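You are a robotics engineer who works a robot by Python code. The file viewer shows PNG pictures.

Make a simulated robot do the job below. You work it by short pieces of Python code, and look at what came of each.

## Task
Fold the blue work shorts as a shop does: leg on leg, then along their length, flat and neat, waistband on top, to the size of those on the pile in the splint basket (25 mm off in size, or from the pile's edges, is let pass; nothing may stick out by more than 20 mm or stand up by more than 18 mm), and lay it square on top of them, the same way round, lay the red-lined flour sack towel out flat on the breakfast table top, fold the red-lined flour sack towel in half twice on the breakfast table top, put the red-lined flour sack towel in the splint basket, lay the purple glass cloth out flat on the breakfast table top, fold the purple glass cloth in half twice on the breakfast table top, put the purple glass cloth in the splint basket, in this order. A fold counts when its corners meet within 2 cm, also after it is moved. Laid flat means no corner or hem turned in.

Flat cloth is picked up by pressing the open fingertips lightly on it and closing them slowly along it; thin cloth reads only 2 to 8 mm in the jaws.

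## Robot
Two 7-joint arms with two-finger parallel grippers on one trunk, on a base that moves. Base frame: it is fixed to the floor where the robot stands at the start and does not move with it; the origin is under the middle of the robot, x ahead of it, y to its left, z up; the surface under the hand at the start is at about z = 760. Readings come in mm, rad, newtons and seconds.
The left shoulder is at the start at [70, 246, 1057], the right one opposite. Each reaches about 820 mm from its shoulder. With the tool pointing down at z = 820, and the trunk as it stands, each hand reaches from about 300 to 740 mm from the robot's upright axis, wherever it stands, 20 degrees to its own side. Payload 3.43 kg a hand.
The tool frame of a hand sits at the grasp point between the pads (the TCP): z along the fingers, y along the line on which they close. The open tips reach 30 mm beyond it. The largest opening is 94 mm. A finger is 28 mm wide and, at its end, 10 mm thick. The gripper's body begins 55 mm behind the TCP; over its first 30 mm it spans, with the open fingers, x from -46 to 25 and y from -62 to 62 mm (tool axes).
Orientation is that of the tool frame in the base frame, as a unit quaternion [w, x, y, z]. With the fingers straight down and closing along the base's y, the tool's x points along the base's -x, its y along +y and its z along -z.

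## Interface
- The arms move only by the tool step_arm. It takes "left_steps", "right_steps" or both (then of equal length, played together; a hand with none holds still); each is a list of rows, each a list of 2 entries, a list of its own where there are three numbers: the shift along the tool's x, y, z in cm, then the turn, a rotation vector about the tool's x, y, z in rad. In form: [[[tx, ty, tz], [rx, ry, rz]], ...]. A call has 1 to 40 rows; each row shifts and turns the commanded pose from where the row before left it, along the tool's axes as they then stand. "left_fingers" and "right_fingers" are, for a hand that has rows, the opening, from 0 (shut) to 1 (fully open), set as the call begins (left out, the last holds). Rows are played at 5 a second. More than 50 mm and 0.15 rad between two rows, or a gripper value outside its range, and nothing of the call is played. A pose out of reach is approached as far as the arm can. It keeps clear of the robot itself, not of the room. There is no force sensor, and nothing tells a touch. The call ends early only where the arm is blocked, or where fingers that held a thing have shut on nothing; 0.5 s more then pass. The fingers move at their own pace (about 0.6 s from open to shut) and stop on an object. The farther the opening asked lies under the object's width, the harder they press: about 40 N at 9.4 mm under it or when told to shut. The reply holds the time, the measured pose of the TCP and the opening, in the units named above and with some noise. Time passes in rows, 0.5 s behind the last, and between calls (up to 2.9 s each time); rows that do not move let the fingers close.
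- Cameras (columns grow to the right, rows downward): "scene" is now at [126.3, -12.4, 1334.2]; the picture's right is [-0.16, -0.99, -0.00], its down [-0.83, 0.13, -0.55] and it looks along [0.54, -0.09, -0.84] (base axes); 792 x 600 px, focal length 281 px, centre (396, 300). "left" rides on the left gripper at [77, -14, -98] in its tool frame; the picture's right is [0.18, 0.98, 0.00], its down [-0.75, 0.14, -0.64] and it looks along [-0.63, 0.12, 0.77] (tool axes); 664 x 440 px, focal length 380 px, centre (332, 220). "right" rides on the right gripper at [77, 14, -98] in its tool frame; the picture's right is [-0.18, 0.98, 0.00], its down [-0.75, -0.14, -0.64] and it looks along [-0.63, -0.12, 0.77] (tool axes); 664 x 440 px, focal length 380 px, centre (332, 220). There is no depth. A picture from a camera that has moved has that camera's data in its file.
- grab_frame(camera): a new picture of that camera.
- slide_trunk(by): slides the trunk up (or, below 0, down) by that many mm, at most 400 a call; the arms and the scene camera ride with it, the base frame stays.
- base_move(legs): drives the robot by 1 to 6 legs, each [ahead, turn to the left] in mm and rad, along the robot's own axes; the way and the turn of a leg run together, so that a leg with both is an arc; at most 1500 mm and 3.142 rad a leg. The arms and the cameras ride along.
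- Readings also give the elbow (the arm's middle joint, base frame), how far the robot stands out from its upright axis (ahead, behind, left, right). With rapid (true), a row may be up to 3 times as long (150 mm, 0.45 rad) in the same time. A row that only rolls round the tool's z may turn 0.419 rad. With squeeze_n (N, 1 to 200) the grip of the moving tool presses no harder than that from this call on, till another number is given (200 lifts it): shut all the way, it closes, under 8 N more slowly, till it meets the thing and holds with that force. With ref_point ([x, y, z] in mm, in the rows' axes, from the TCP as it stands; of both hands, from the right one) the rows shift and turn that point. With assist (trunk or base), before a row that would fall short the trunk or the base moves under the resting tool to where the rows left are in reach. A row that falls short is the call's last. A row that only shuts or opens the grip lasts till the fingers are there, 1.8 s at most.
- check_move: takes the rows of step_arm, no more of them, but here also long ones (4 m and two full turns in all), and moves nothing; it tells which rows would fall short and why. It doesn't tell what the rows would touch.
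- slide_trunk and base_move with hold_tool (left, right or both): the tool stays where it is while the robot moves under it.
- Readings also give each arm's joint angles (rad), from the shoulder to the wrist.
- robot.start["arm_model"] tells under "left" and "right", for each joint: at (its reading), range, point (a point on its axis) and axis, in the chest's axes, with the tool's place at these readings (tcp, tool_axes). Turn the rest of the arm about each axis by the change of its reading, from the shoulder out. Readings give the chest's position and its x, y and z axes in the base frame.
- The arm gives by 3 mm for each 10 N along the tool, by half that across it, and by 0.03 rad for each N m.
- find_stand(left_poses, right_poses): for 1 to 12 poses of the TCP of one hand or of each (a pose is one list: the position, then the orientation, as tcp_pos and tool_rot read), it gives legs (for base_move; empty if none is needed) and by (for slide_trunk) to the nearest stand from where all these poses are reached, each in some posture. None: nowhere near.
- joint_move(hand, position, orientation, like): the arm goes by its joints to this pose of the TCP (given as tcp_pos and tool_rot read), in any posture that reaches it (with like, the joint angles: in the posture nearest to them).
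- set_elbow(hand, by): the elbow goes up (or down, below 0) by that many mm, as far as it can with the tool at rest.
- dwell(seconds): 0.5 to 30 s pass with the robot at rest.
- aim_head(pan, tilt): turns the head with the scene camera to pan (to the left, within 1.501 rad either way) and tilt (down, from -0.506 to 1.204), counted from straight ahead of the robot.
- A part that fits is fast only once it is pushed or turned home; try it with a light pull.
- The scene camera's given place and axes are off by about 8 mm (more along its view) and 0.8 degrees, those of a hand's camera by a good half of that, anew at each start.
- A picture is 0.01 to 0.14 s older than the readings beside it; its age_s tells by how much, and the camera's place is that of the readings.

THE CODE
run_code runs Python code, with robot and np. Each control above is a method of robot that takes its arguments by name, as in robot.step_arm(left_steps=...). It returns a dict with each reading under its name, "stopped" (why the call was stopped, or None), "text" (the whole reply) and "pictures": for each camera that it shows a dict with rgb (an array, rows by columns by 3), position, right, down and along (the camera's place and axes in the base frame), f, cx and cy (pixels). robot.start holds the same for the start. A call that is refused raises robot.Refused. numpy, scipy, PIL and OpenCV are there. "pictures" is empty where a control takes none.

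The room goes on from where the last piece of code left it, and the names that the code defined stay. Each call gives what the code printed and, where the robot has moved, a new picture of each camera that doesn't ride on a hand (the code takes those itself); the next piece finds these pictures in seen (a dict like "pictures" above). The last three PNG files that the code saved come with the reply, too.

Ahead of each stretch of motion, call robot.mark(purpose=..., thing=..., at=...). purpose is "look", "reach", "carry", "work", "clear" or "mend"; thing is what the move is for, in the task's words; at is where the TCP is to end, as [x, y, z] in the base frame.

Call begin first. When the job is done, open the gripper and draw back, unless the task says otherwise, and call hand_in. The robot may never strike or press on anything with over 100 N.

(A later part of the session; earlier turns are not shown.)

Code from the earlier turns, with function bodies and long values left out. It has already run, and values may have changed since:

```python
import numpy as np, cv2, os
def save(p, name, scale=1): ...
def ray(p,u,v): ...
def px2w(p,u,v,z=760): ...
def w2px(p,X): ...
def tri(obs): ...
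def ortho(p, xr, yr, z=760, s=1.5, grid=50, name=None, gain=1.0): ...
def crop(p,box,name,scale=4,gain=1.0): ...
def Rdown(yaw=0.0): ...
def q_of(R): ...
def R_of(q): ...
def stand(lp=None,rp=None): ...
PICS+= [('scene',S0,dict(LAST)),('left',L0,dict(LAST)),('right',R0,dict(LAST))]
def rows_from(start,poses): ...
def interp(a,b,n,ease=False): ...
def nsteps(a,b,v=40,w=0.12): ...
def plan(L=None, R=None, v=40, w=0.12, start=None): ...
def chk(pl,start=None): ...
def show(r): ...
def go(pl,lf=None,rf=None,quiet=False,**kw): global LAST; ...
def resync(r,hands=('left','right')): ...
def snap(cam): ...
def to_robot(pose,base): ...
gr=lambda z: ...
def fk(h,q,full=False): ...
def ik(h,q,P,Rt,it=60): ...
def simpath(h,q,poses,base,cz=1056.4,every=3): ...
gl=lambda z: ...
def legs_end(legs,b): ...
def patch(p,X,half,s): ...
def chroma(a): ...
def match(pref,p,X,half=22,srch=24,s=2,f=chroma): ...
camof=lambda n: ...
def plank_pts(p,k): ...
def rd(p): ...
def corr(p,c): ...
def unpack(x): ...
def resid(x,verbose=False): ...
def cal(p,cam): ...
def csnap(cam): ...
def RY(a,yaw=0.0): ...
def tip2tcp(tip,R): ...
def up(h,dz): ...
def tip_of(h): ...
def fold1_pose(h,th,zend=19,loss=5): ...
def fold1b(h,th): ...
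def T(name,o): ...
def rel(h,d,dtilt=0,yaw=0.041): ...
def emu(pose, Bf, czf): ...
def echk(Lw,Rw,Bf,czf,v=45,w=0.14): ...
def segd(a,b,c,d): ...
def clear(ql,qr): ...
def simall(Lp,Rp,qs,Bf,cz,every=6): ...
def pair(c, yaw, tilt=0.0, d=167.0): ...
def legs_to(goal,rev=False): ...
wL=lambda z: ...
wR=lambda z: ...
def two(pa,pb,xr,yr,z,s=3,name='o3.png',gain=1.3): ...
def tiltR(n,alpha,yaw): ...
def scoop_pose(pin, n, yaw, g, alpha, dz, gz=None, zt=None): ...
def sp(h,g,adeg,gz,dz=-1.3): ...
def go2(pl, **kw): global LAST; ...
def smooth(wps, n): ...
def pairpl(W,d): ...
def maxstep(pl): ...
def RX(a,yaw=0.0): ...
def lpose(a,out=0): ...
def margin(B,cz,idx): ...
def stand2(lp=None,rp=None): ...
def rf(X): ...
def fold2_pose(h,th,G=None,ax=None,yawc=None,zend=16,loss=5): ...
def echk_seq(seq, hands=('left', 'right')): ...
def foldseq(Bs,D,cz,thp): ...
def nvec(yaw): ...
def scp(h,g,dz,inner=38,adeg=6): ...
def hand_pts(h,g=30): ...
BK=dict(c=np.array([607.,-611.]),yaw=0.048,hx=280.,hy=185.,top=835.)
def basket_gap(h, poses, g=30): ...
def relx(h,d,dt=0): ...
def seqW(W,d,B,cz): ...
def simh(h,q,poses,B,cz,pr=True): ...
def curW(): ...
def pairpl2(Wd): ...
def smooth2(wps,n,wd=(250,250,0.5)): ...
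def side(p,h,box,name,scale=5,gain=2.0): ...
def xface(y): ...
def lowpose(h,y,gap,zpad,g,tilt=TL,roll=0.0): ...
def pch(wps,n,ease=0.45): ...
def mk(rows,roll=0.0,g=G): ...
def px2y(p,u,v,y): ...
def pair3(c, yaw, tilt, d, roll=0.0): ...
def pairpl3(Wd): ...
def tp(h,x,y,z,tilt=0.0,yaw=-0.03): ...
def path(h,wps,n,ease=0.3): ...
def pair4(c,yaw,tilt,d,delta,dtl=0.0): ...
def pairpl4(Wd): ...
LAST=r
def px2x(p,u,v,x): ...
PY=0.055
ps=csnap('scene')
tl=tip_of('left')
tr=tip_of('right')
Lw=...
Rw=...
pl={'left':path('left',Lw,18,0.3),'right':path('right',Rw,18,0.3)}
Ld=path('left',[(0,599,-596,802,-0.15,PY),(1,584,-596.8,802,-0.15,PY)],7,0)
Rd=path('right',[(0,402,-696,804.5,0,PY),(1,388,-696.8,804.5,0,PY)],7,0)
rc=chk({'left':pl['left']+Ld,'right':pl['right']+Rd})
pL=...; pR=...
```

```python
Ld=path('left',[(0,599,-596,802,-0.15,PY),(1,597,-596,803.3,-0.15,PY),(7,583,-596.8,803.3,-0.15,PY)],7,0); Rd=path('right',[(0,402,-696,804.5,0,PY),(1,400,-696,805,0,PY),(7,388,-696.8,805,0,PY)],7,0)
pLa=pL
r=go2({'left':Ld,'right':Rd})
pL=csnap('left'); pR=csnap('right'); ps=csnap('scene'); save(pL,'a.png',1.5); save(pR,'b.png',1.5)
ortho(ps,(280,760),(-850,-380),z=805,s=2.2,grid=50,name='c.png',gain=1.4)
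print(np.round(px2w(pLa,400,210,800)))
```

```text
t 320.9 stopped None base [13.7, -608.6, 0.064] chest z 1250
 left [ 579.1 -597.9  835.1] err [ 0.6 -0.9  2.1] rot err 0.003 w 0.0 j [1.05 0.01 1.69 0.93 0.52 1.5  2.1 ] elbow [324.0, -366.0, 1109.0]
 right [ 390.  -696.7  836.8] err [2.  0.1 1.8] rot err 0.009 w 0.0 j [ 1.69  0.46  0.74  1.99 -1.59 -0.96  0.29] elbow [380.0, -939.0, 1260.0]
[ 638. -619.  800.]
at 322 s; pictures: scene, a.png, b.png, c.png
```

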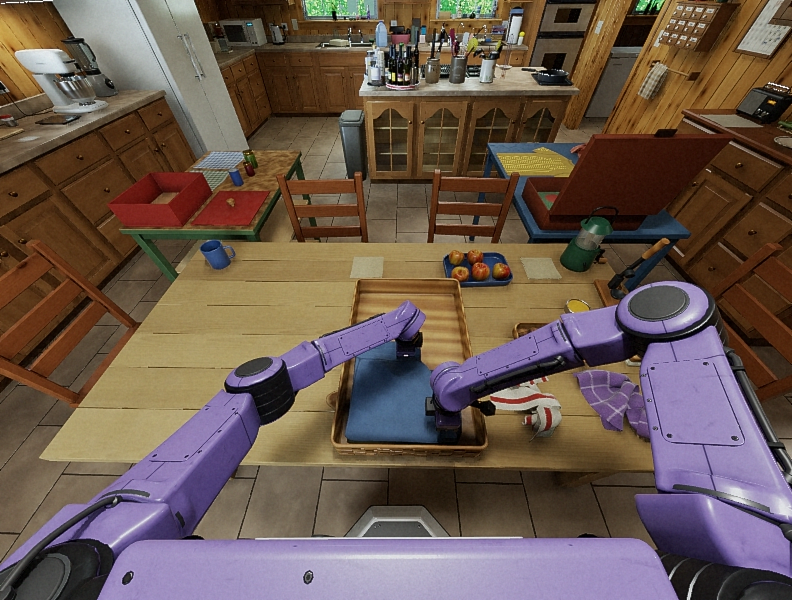

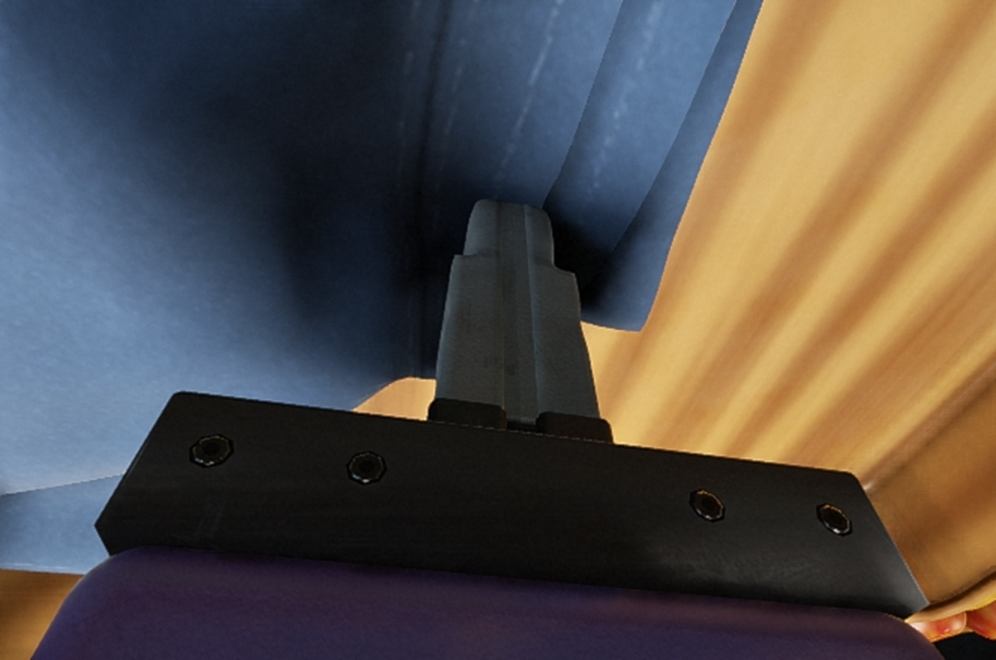

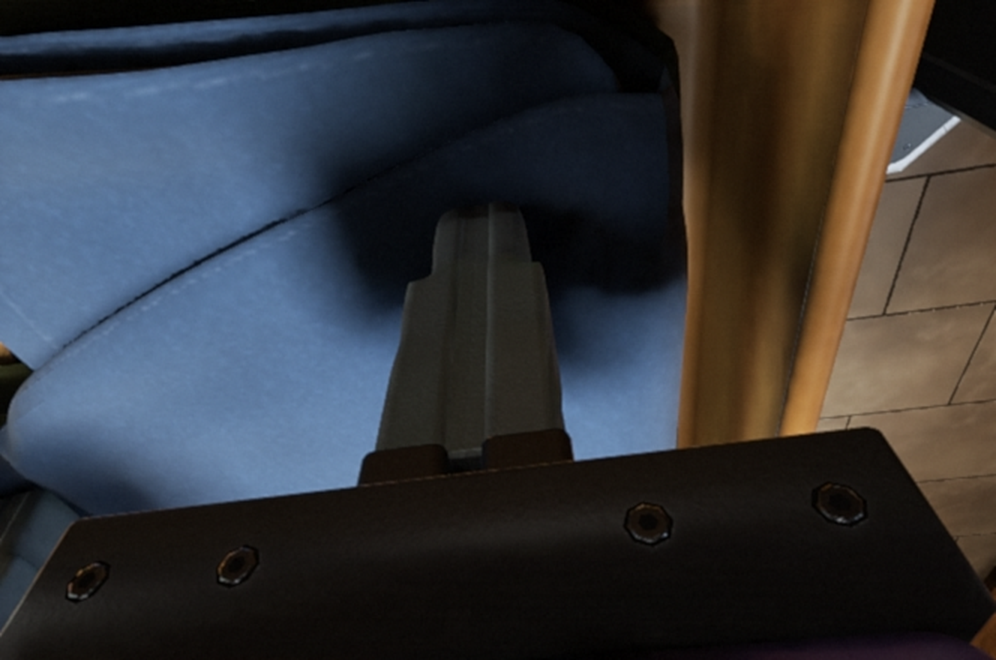

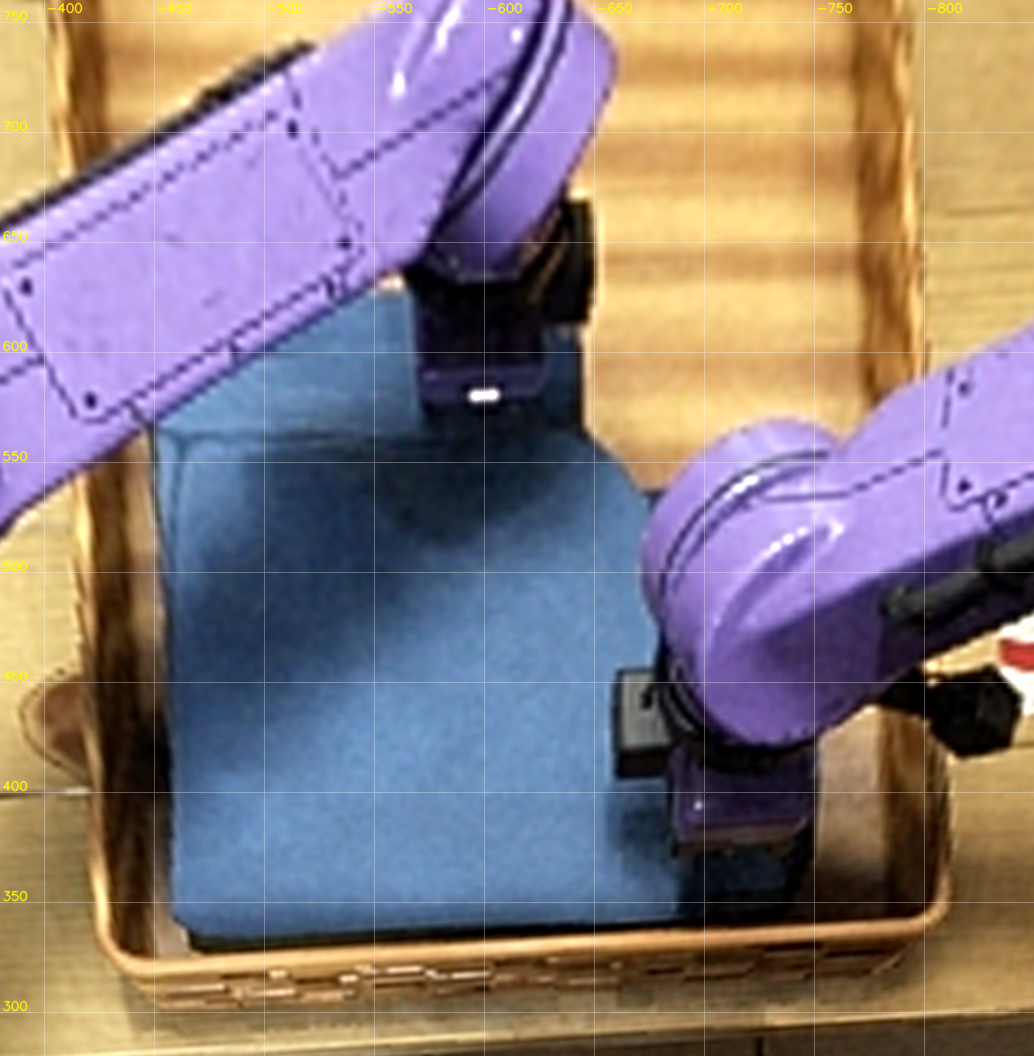

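```python
robot.mark(purpose='mend',thing='folded blue work shorts (smooth the top layer back)',at=[597,-596,835])
Ld=path('left',[(0,583,-596.8,803.3,-0.15,PY),(7,603,-596,803.8,-0.15,PY),(9,604,-596,812,-0.15,PY),(13,560,-570,860,-0.1,PY),(19,400,-490,885,0.1,PY)],19,0)
Rd=path('right',[(0,388,-696.8,805,0,PY),(3,394,-696.5,805,0,PY),(5,400,-696,805.5,0,PY),(7,401,-696,814,0,PY),(13,405,-702,860,0.05,PY),(19,410,-712,885,0.1,PY)],19,0)
pl={'left':Ld,'right':Rd}; print(maxstep(pl)); rc=chk(pl)
if 'every row' in rc['text']:
    r=go2(pl)
    pL=csnap('left'); pR=csnap('right'); ps=csnap('scene'); save(pL,'a.png',1.5); save(pR,'b.png',1.5)
    crop(ps,(340,330,480,460),'c.png',8,1.5)
```

```text
{'left': (np.float64(37.5), np.float64(0.044)), 'right': (np.float64(8.9), np.float64(0.011))}
every row is in reach
t 326.2 stopped None base [13.7, -608.6, 0.064] chest z 1251
 left [ 402.5 -490.2  914.9] err [-0.5 -0.4  0. ] rot err 0.002 w 0.0 j [1.06 0.66 1.68 1.94 0.62 1.88 2.22] elbow [276.0, -187.0, 1134.0]
 right [ 413.3 -712.3  915.1] err [ 0.3 -0.5  0.2] rot err 0.004 w 0.0 j [ 1.86  0.59  0.82  2.02 -1.18 -1.13  0.03] elbow [361.0, -973.0, 1303.0]
at 326 s; pictures: scene, a.png, b.png, c.png
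```

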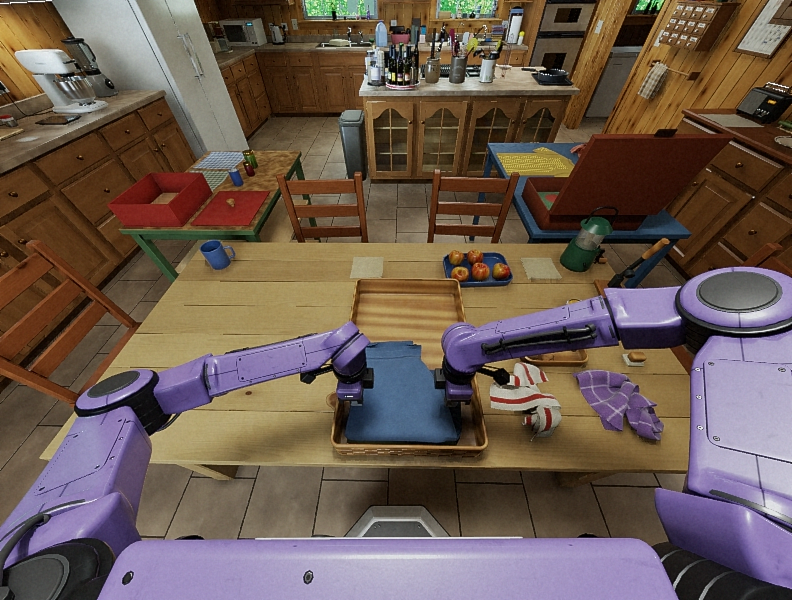

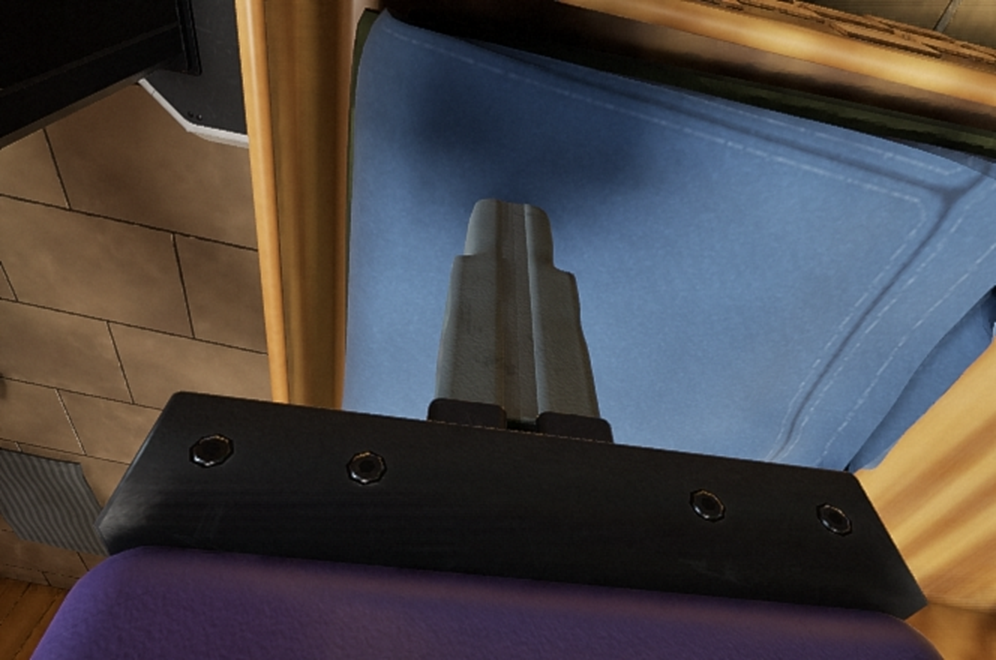

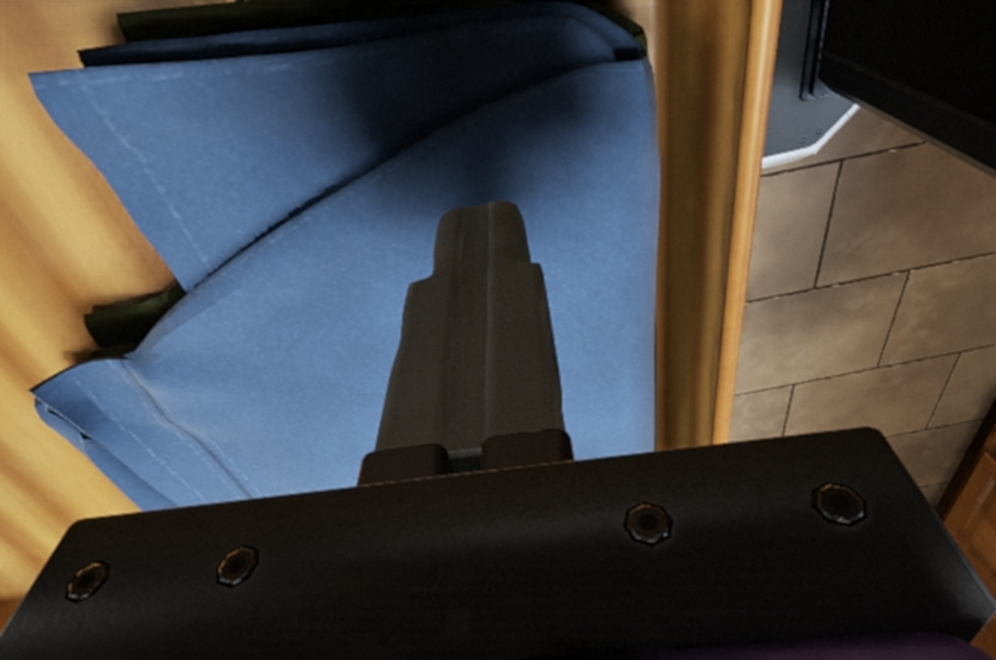

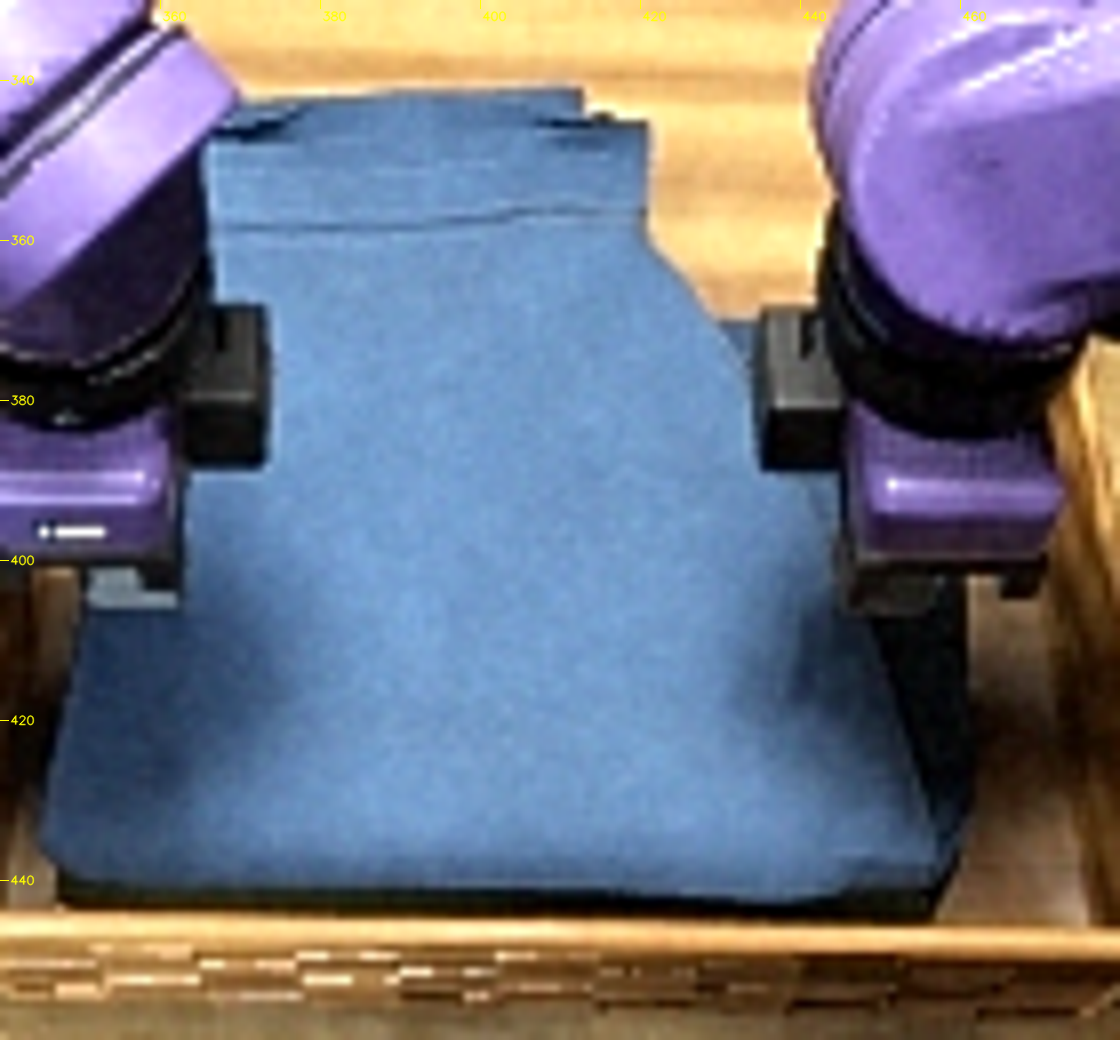

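```python
crop(pR,(340,0,560,160),'b.png',5,2.0)
crop(pL,(130,0,350,160),'a.png',5,2.0)
print(np.round(pL['position']),np.round(pR['position']))
print('R floor junction',np.round(px2w(pR,438,8,764)),'rim in/out',np.round(px2w(pR,499,60,828)),np.round(px2w(pR,516,60,828)))
print('L floor junction',np.round(px2w(pL,236,8,764)),'rim in/out',np.round(px2w(pL,176,100,828)),np.round(px2w(pL,164,100,828)))
print('scene rim',[np.round(px2w(ps,u,v,830)) for u,v in ((355,444.3),(355,448.5),(450,445.3),(450,449.5))])
for z in (803,810): print(z,'fold',np.round(px2w(pL,237,100,z)),np.round(px2w(pL,247,25,z)),np.round(px2w(pR,440,130,z)),np.round(px2w(pR,434,45,z)),'scene',np.round(px2w(ps,355,440,z)),np.round(px2w(ps,436,443,z)),np.round(px2w(ps,452,440.5,z)))
T('waist top corner',[(pR,20,260),(ps,421,345.3)]); T('under corner',[(pR,23,268),(ps,412.7,341)])
```

```text
[ 392. -409. 1019.] [ 410. -788. 1009.]
R floor junction [ 331. -735.  764.] rim in/out [ 321. -722.  828.] [ 313. -721.  828.]
L floor junction [ 320. -473.  764.] rim in/out [ 310. -510.  828.] [ 303. -512.  828.]
scene rim [array([ 320., -491.,  830.]), array([ 311., -493.,  830.]), array([ 333., -715.,  830.]), array([ 324., -715.,  830.])]
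803 fold [ 336. -512.  803.] [ 338. -470.  803.] [ 339. -677.  803.] [ 345. -727.  803.] scene [ 336. -485.  803.] [ 343. -685.  803.] [ 351. -725.  803.]
810 fold [ 338. -509.  810.] [ 340. -468.  810.] [ 342. -681.  810.] [ 347. -729.  810.] scene [ 334. -486.  810.] [ 341. -685.  810.] [ 349. -724.  810.]
waist top corner [ 609.5 -644.7  821.1] [0.1 0.1]
under corner [ 638.  -619.1  797.6] [0.7 0.7]
at 326 s; pictures: b.png, a.png
```

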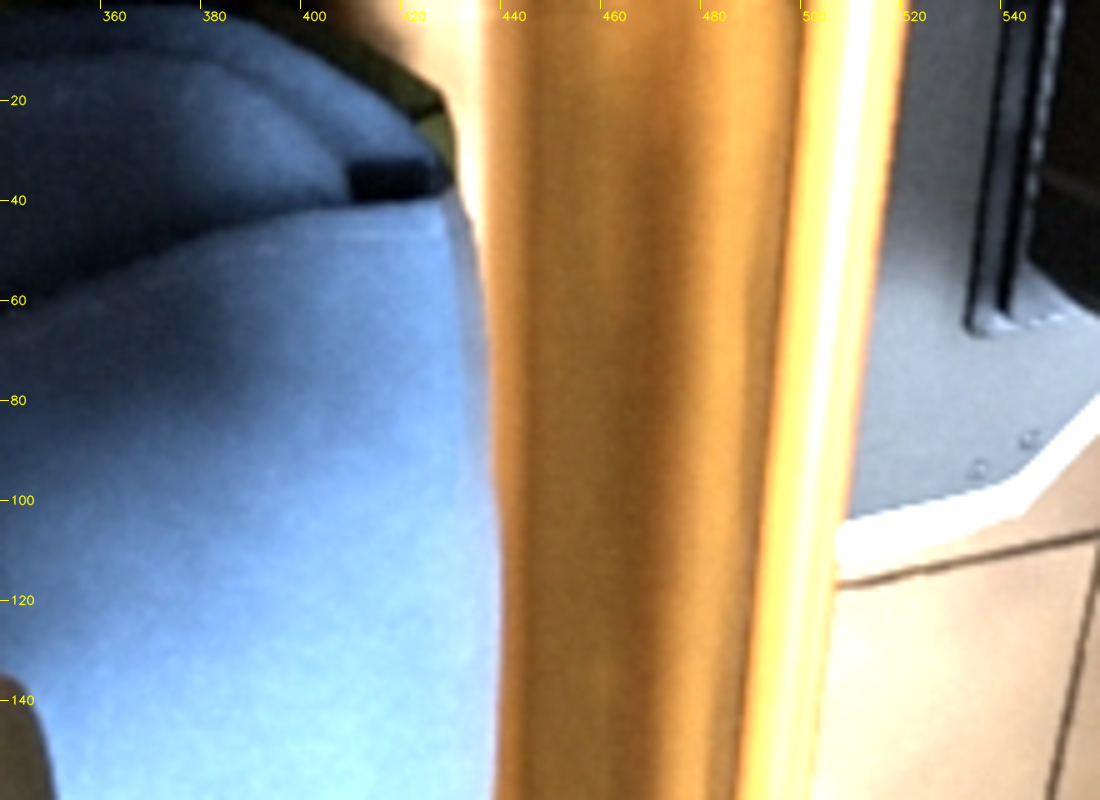

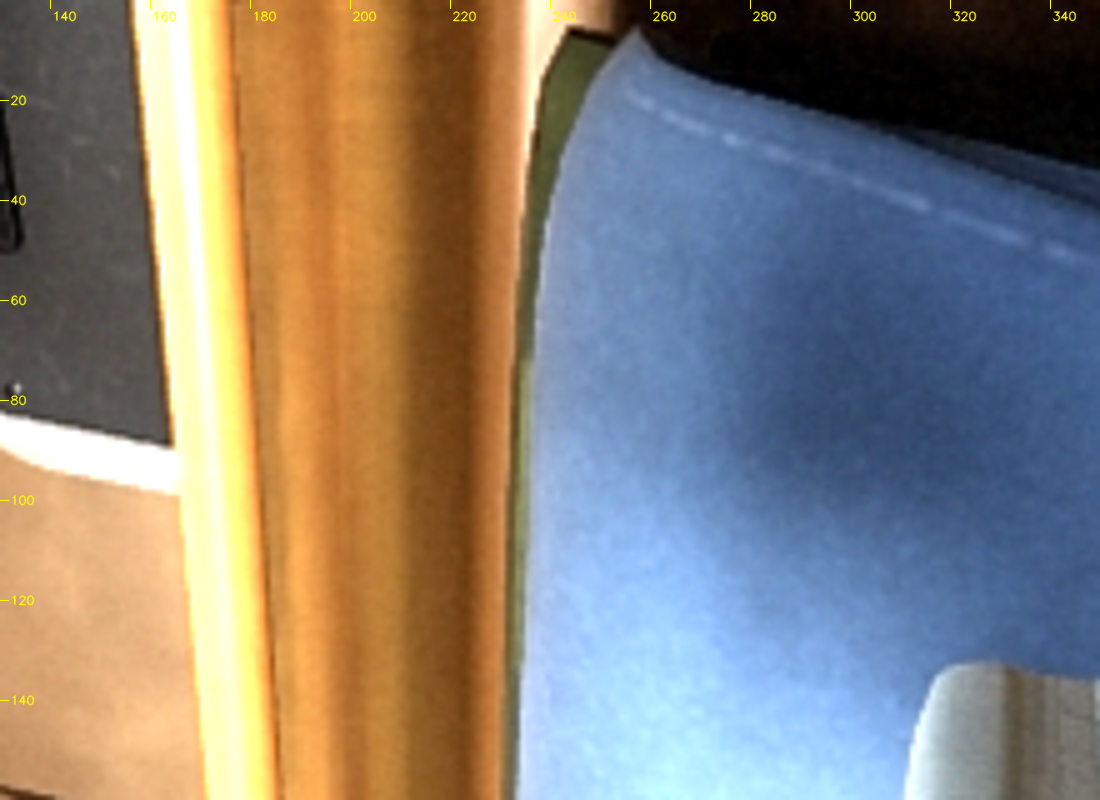

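```python
def curve3d(pa,A,pb,Bc,zr=(785,850)):
    # A: points on a curve in picture a; Bc: polyline of the same curve in picture b
    Bc=np.array(Bc,float); t=np.r_[0,np.cumsum(np.linalg.norm(np.diff(Bc,axis=0),axis=1))]; tt=np.linspace(0,t[-1],1500)
    D=np.stack([np.interp(tt,t,Bc[:,0]),np.interp(tt,t,Bc[:,1])],1); out=[]
    for u,v in A:
        zs=np.arange(zr[0],zr[1],0.25); X=np.array([px2w(pa,u,v,z) for z in zs]); uv,_=w2px(pb,X)
        d=np.linalg.norm(uv[:,None]-D[None],axis=2).min(1); i=d.argmin(); out.append(np.r_[X[i],d[i]])
    return np.round(out,1)
crop(pR,(0,0,450,340),'b.png',3,1.6)
crop(ps,(400,335,470,450),'c.png',9,1.7)
```

```text
at 326 s; pictures: b.png, c.png
```

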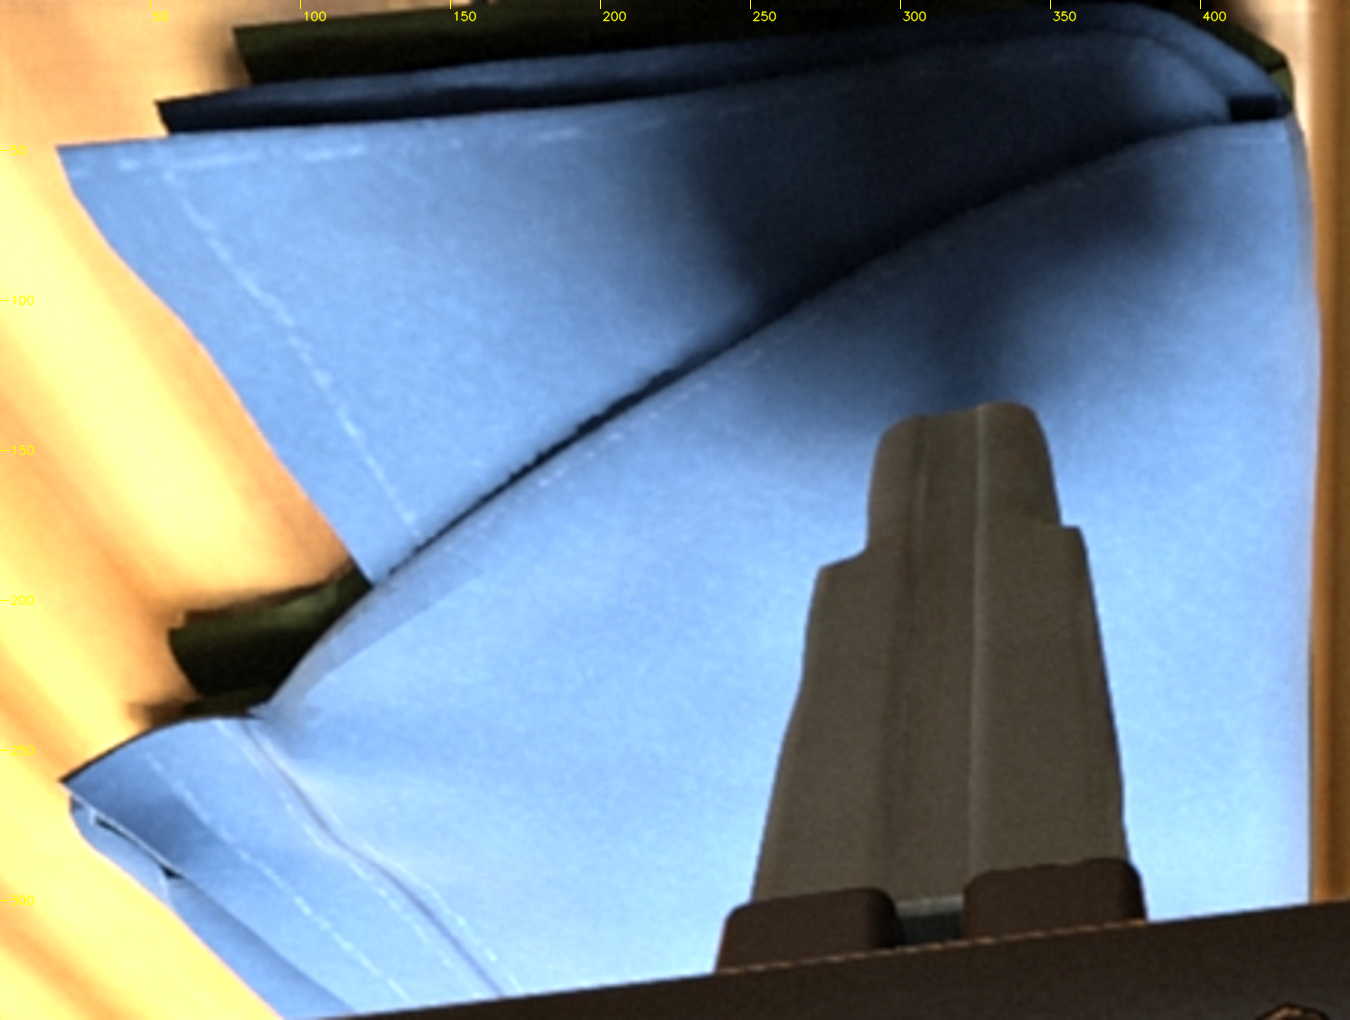

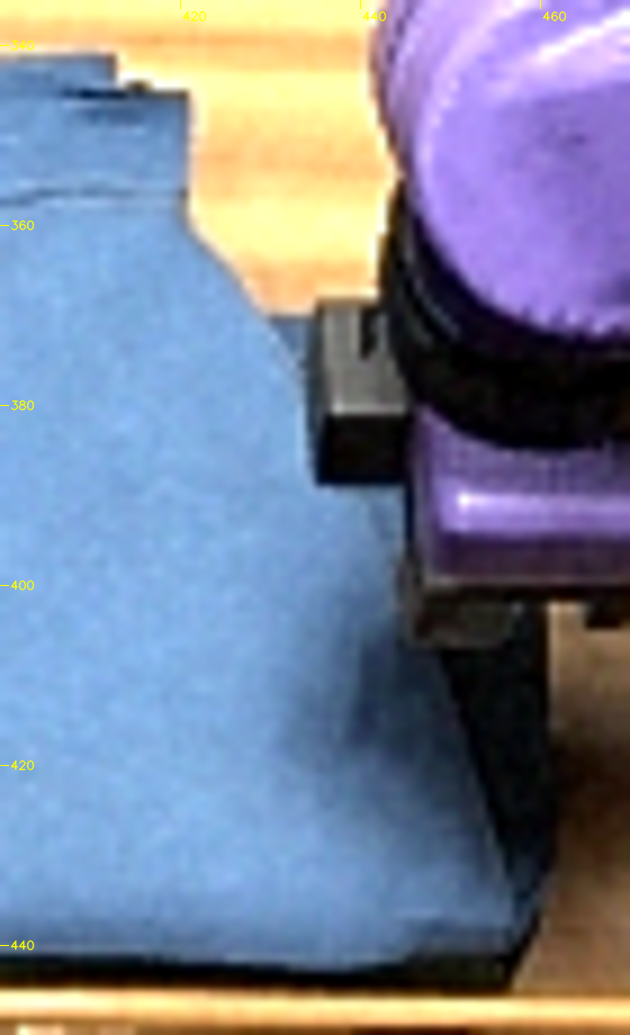

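```python
Bc=np.array([(60,780),(120,742),(190,718),(255,715),(290,682),(320,635),(375,590),(470,525),(570,452),(680,385),(800,300),(900,240),(1000,195),(1100,152),(1200,126),(1285,120)])/3
A=[(421,346),(421,352),(420.7,358),(422,362),(426,366),(429.5,370),(433,376),(442,394),(449,408),(452.5,419),(455.5,430),(457,436)]
print(curve3d(ps,A,pR,Bc))
pRc=[cal(p,c) for c,p,s in PICS if c=='right' and round(s['time'])==303][0]; psc=[cal(p,c) for c,p,s in PICS if c=='scene' and round(s['time'])==312][0]
T('hem upper outer corner',[(pR,19.5,49),(psc,461,368.3)]); T('hem lower outer',[(pR,52,34),(pRc,90,17)])
```

```text
[[ 608.  -644.8  819.8    0.1]
 [ 593.1 -645.6  809.8    0.1]
 [ 572.4 -644.9  809.8    0.1]
 [ 563.8 -649.3  801.7    0.1]
 [ 549.6 -661.   805.     0.1]
 [ 534.3 -670.6  810.8    0.1]
 [ 515.2 -680.2  813.     0.1]
 [ 463.6 -703.5  814.     0.1]
 [ 426.6 -720.2  814.8    0.1]
 [ 399.7 -727.8  813.     0.1]
 [ 373.  -733.4  814.2    0.1]
 [ 357.4 -735.   820.5    0.1]]
hem upper outer corner [ 538.7 -758.9  818.2] [2.1 2.1]
hem lower outer [ 527.5 -760.4  804. ] [0.3 0.3]
at 326 s; pictures: none, as the robot has not moved
```

```python
BK['top']=848.0; BK['hx']=283.0
def sp(x,y,z,t,yaw=PY): return tip2tcp((x,y,z),RX(t,PY)*Rdown(yaw))
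tr=tip_of('right'); print(tr)
W=[(0,*tr,0.0,PY+np.pi/2),(6,560,-690,880,0.35,PY+0.7),(11,642,-665,850,0.75,PY+0.1),(14,644,-640,815,0.9,PY),(17,640,-602,799,0.9,PY)]
Rp=[sp(*w) for w in pch(W,22,0.3)]
pl={'right':Rp}; print(maxstep(pl)); rc=chk({'right':Rp+[sp(626,-603,800,0.9)]}); print(basket_gap('right',Rp,44))
P=hand_pts('right',44)
for ps_ in (Rp[-6],Rp[-3],Rp[-1],sp(626,-603,800,0.9)):
    X=ps_[0]+ps_[1].apply(P); m=X[:,0]<614; print(np.round(X[m][X[m][:,2].argmin()]),np.round(X[X[:,2].argmin()]))
```

```text
[ 410. -712.  885.]
{'right': (np.float64(20.2), np.float64(0.149))}
right hand would fall short: row 19, 21 (row 19: the arm is stretched; short by 10.0 mm and 0.0 rad; another posture of the arm reaches the last pose; with assist the robot looks for a place from which the rows are in reach)
(np.float64(5.9), np.float64(775.5))
[ 547. -744.  883.] [ 631. -663.  794.]
[ 593. -717.  869.] [ 657. -637.  780.]
[ 590. -700.  864.] [ 655. -620.  776.]
[ 613. -622.  777.] [ 641. -621.  777.]
at 326 s; pictures: scene
```

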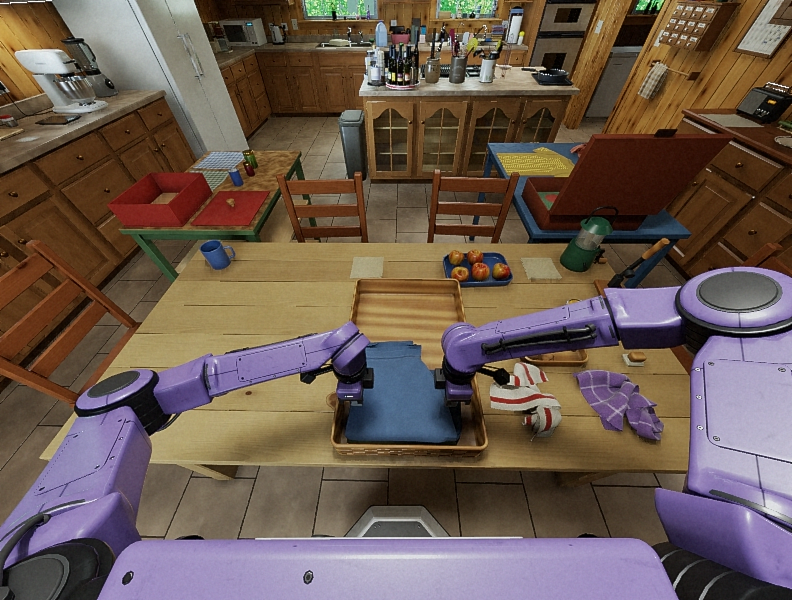

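```python
W=[(0,*tr,0.0,PY+np.pi/2),(6,560,-675,890,0.3,PY+0.75),(11,640,-645,862,0.68,PY+0.12),(14,643,-628,824,0.86,PY),(17,641,-602,799,0.88,PY)]
Rp=[sp(*w) for w in pch(W,24,0.3)]
print(basket_gap('right',Rp,44), maxstep({'right':Rp}))
B=LAST['robot x, y, heading']; cz=LAST['chest position'][2]
t=echk_seq([({'right':p},B,cz-100) for p in Rp[::2]+[Rp[-1],sp(626,-603,800,0.88)]],hands=('right',)); print(t)
if 'every row' in t:
    robot.mark(purpose='reach',thing='under corner of the shorts\' waistband',at=[642,-625,818])
    r=robot.slide_trunk(by=-100,hold_tool='both'); LAST=r; show(r)
    rc=chk({'right':Rp})
    if 'every row' in rc['text']:
        r=go2({'right':Rp},rf=44/94,squeeze_n=200)
        pR=csnap('right'); pL=csnap('left'); ps=csnap('scene'); save(pR,'b.png',1.6); crop(pL,(440,150,664,340),'a.png',4,1.5)
```

```text
(np.float64(23.0), np.float64(775.9)) {'right': (np.float64(18.1), np.float64(0.138))}
every row is in reach
t 328.2 stopped None base [13.7, -608.6, 0.064] chest z 1150
 left [ 402.7 -490.   915.2] err [-0.3 -0.2  0.3] rot err 0.002 w 0.0 j [1.24 0.68 1.76 2.04 0.72 2.09 2.18] elbow [290.0, -181.0, 1078.0]
 right [ 413.2 -712.4  915.2] err [ 0.2 -0.6  0.3] rot err 0.006 w 0.0 j [ 2.09  0.67  0.89  2.12 -0.9  -1.32  0.03] elbow [332.0, -995.0, 1255.0]
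every row is in reach
t 333.4 stopped None base [13.7, -608.6, 0.064] chest z 1150
 left [ 402.5 -490.   914.6] err [-0.5 -0.2 -0.3] rot err 0.002 w 0.0 j [1.24 0.68 1.76 2.04 0.72 2.09 2.18] elbow [290.0, -181.0, 1077.0]
 right [ 642.6 -625.3  818.6] err [ 0.3 -0.2  0.5] rot err 0.004 w 44.5 j [ 1.37  0.38  1.2   0.87 -0.11 -1.06  0.2 ] elbow [380.0, -909.0, 1083.0]
at 333 s; pictures: scene, b.png, a.png
```

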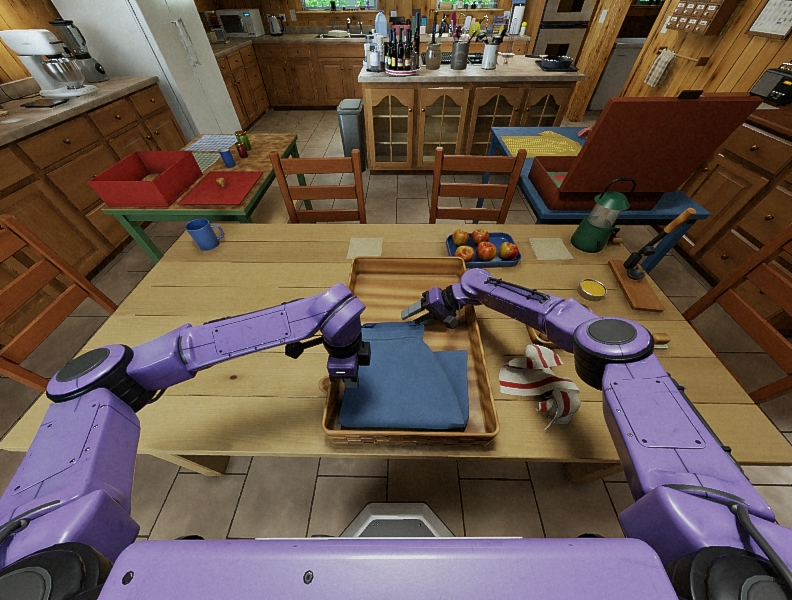

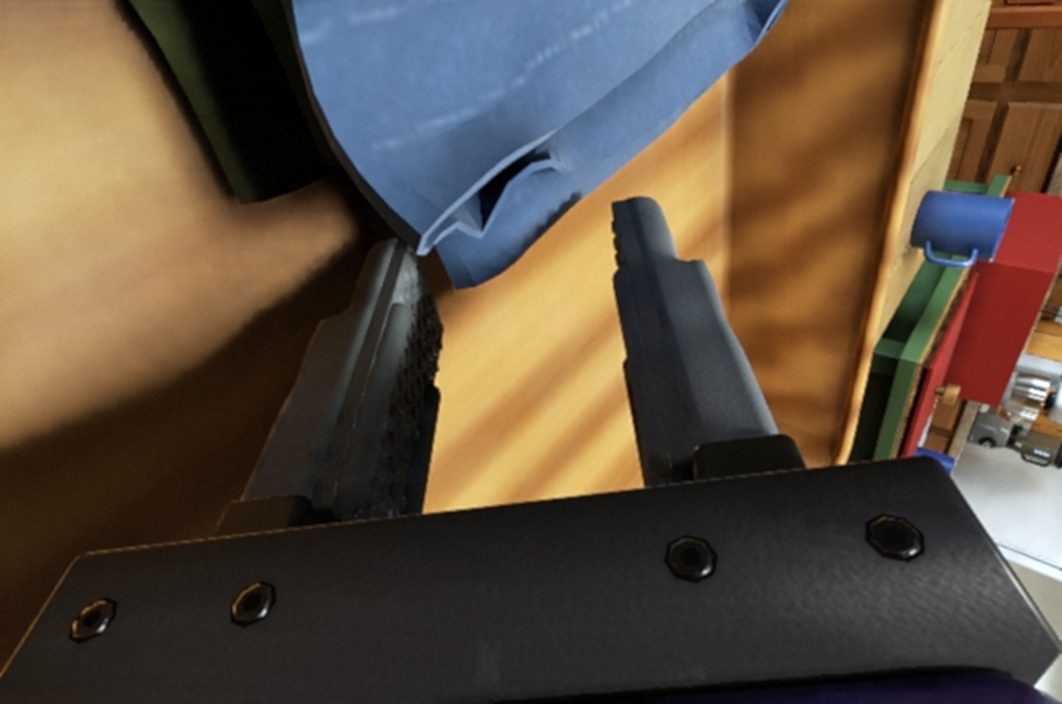

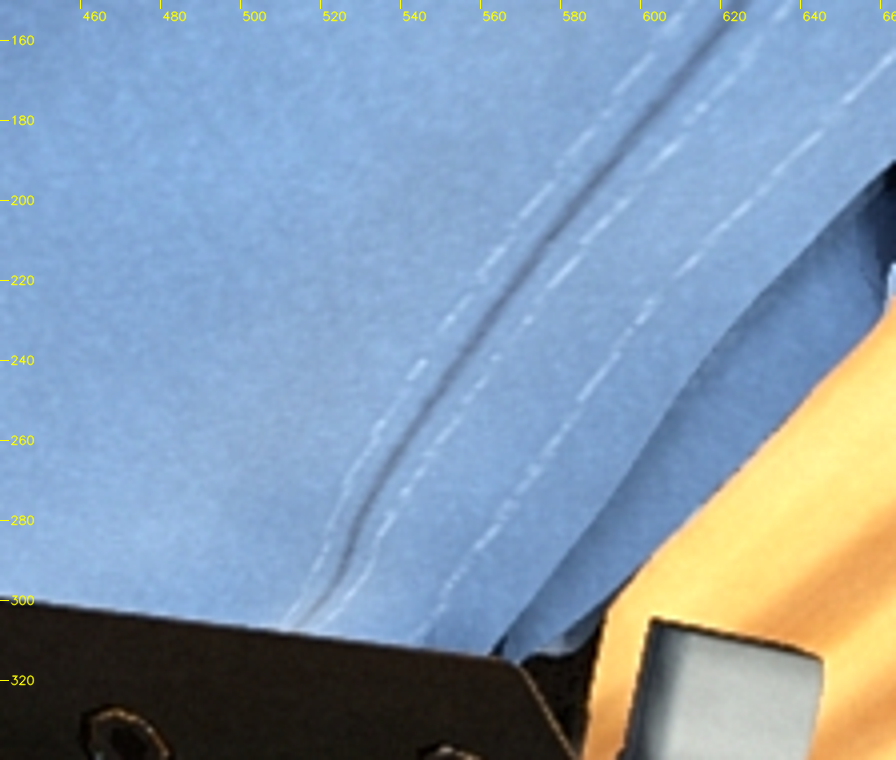

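```python
print(np.round(px2w(pR,286,180,798)),np.round(px2w(pR,362,124,800)))
robot.mark(purpose='work',thing='under corner of the shorts\' waistband (square on the pile)',at=[627,-626,820])
g0=sp(639.5,-602,799.5,0.88)
r=go2({'right':[g0]*9},rf=0.0,squeeze_n=10)
pR=csnap('right'); save(pR,'a.png',1.4)
if r['right_gripper_width']>1.5:
    r=go2({'right':interp(g0,sp(624.5,-603.5,800.5,0.88),6)})
    pR=csnap('right'); pL=csnap('left'); ps=csnap('scene'); save(pR,'b.png',1.4); save(pL,'c.png',1.4)
```

```text
[ 638. -620.  798.] [ 635. -577.  800.]
t 336.0 stopped None base [13.7, -608.6, 0.064] chest z 1150
 left [ 402.6 -490.   914.6] err [-0.4 -0.2 -0.3] rot err 0.002 w 0.0 j [1.24 0.68 1.76 2.04 0.72 2.09 2.18] elbow [290.0, -181.0, 1077.0]
 right [ 640.9 -625.3  819.4] err [ 0.1 -0.2  0.8] rot err 0.003 w 7.1 j [ 1.37  0.38  1.2   0.89 -0.12 -1.05  0.2 ] elbow [380.0, -912.0, 1085.0]
t 338.0 stopped None base [13.7, -608.6, 0.064] chest z 1150
 left [ 402.6 -490.   914.5] err [-0.4 -0.2 -0.4] rot err 0.002 w 0.0 j [1.24 0.68 1.76 2.04 0.72 2.09 2.18] elbow [290.0, -181.0, 1077.0]
 right [ 626.3 -626.6  820.6] err [ 0.5 -0.   1. ] rot err 0.003 w 2.7 j [ 1.38  0.45  1.22  1.01 -0.18 -0.98  0.22] elbow [376.0, -930.0, 1088.0]
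at 338 s; pictures: scene, a.png, b.png, c.png
```

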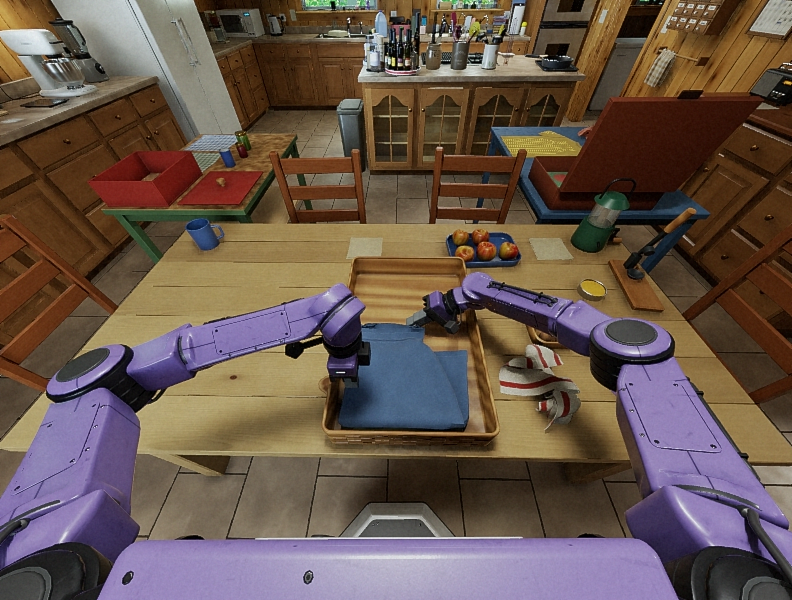

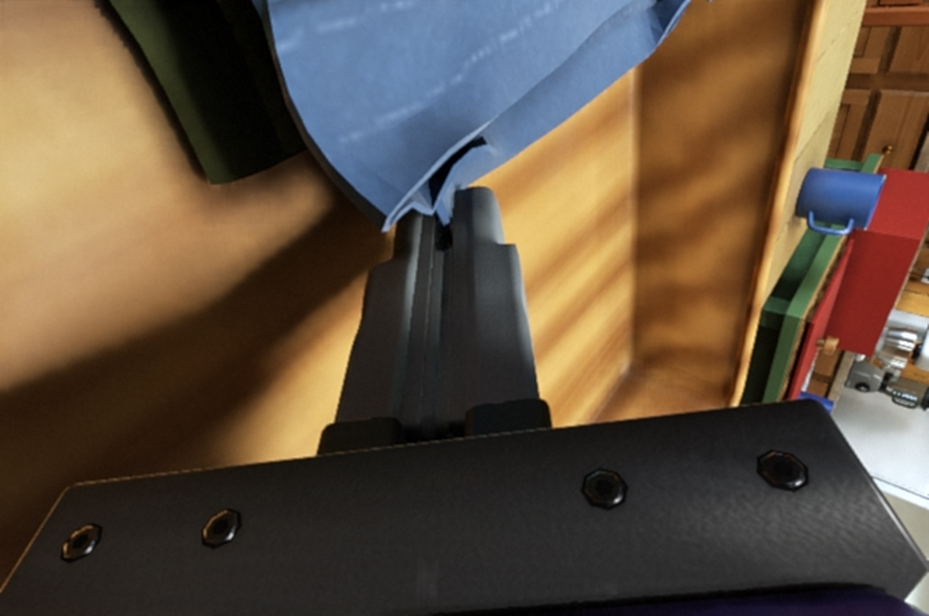

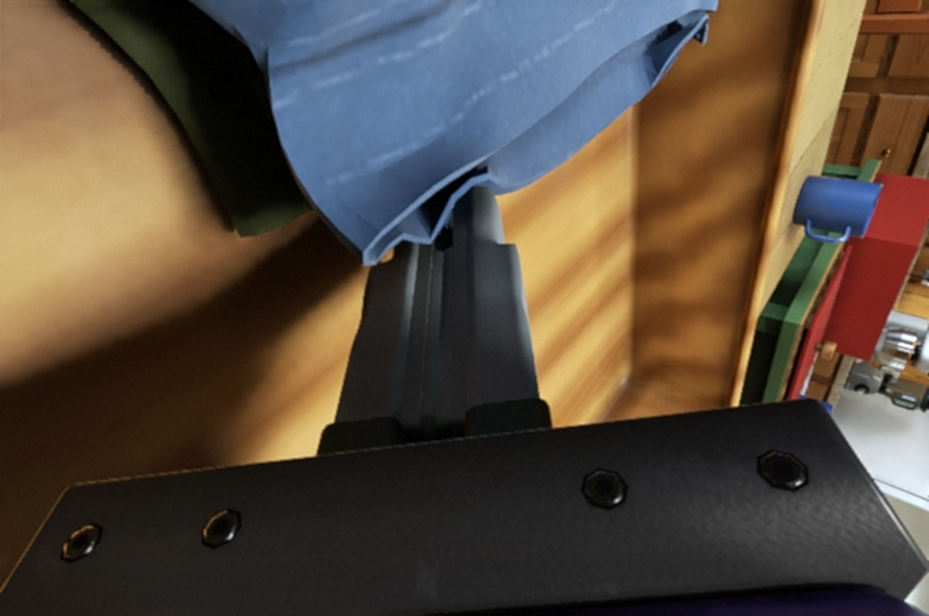

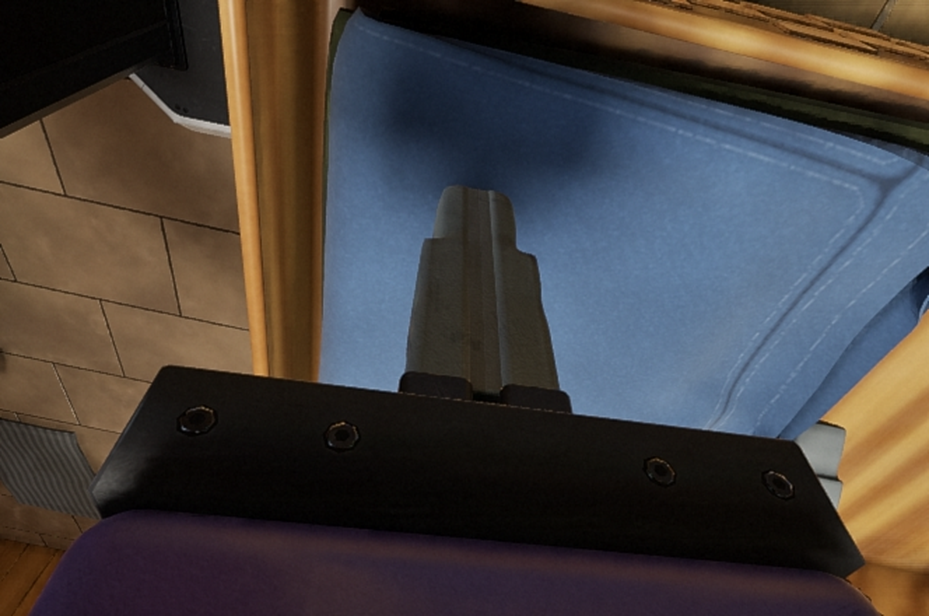

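```python
ortho(ps,(300,700),(-800,-420),z=805,s=2.8,grid=25,name='c.png',gain=1.5)
crop(ps,(335,310,480,440),'a.png',7,1.6)
```

```text
at 338 s; pictures: c.png, a.png
```

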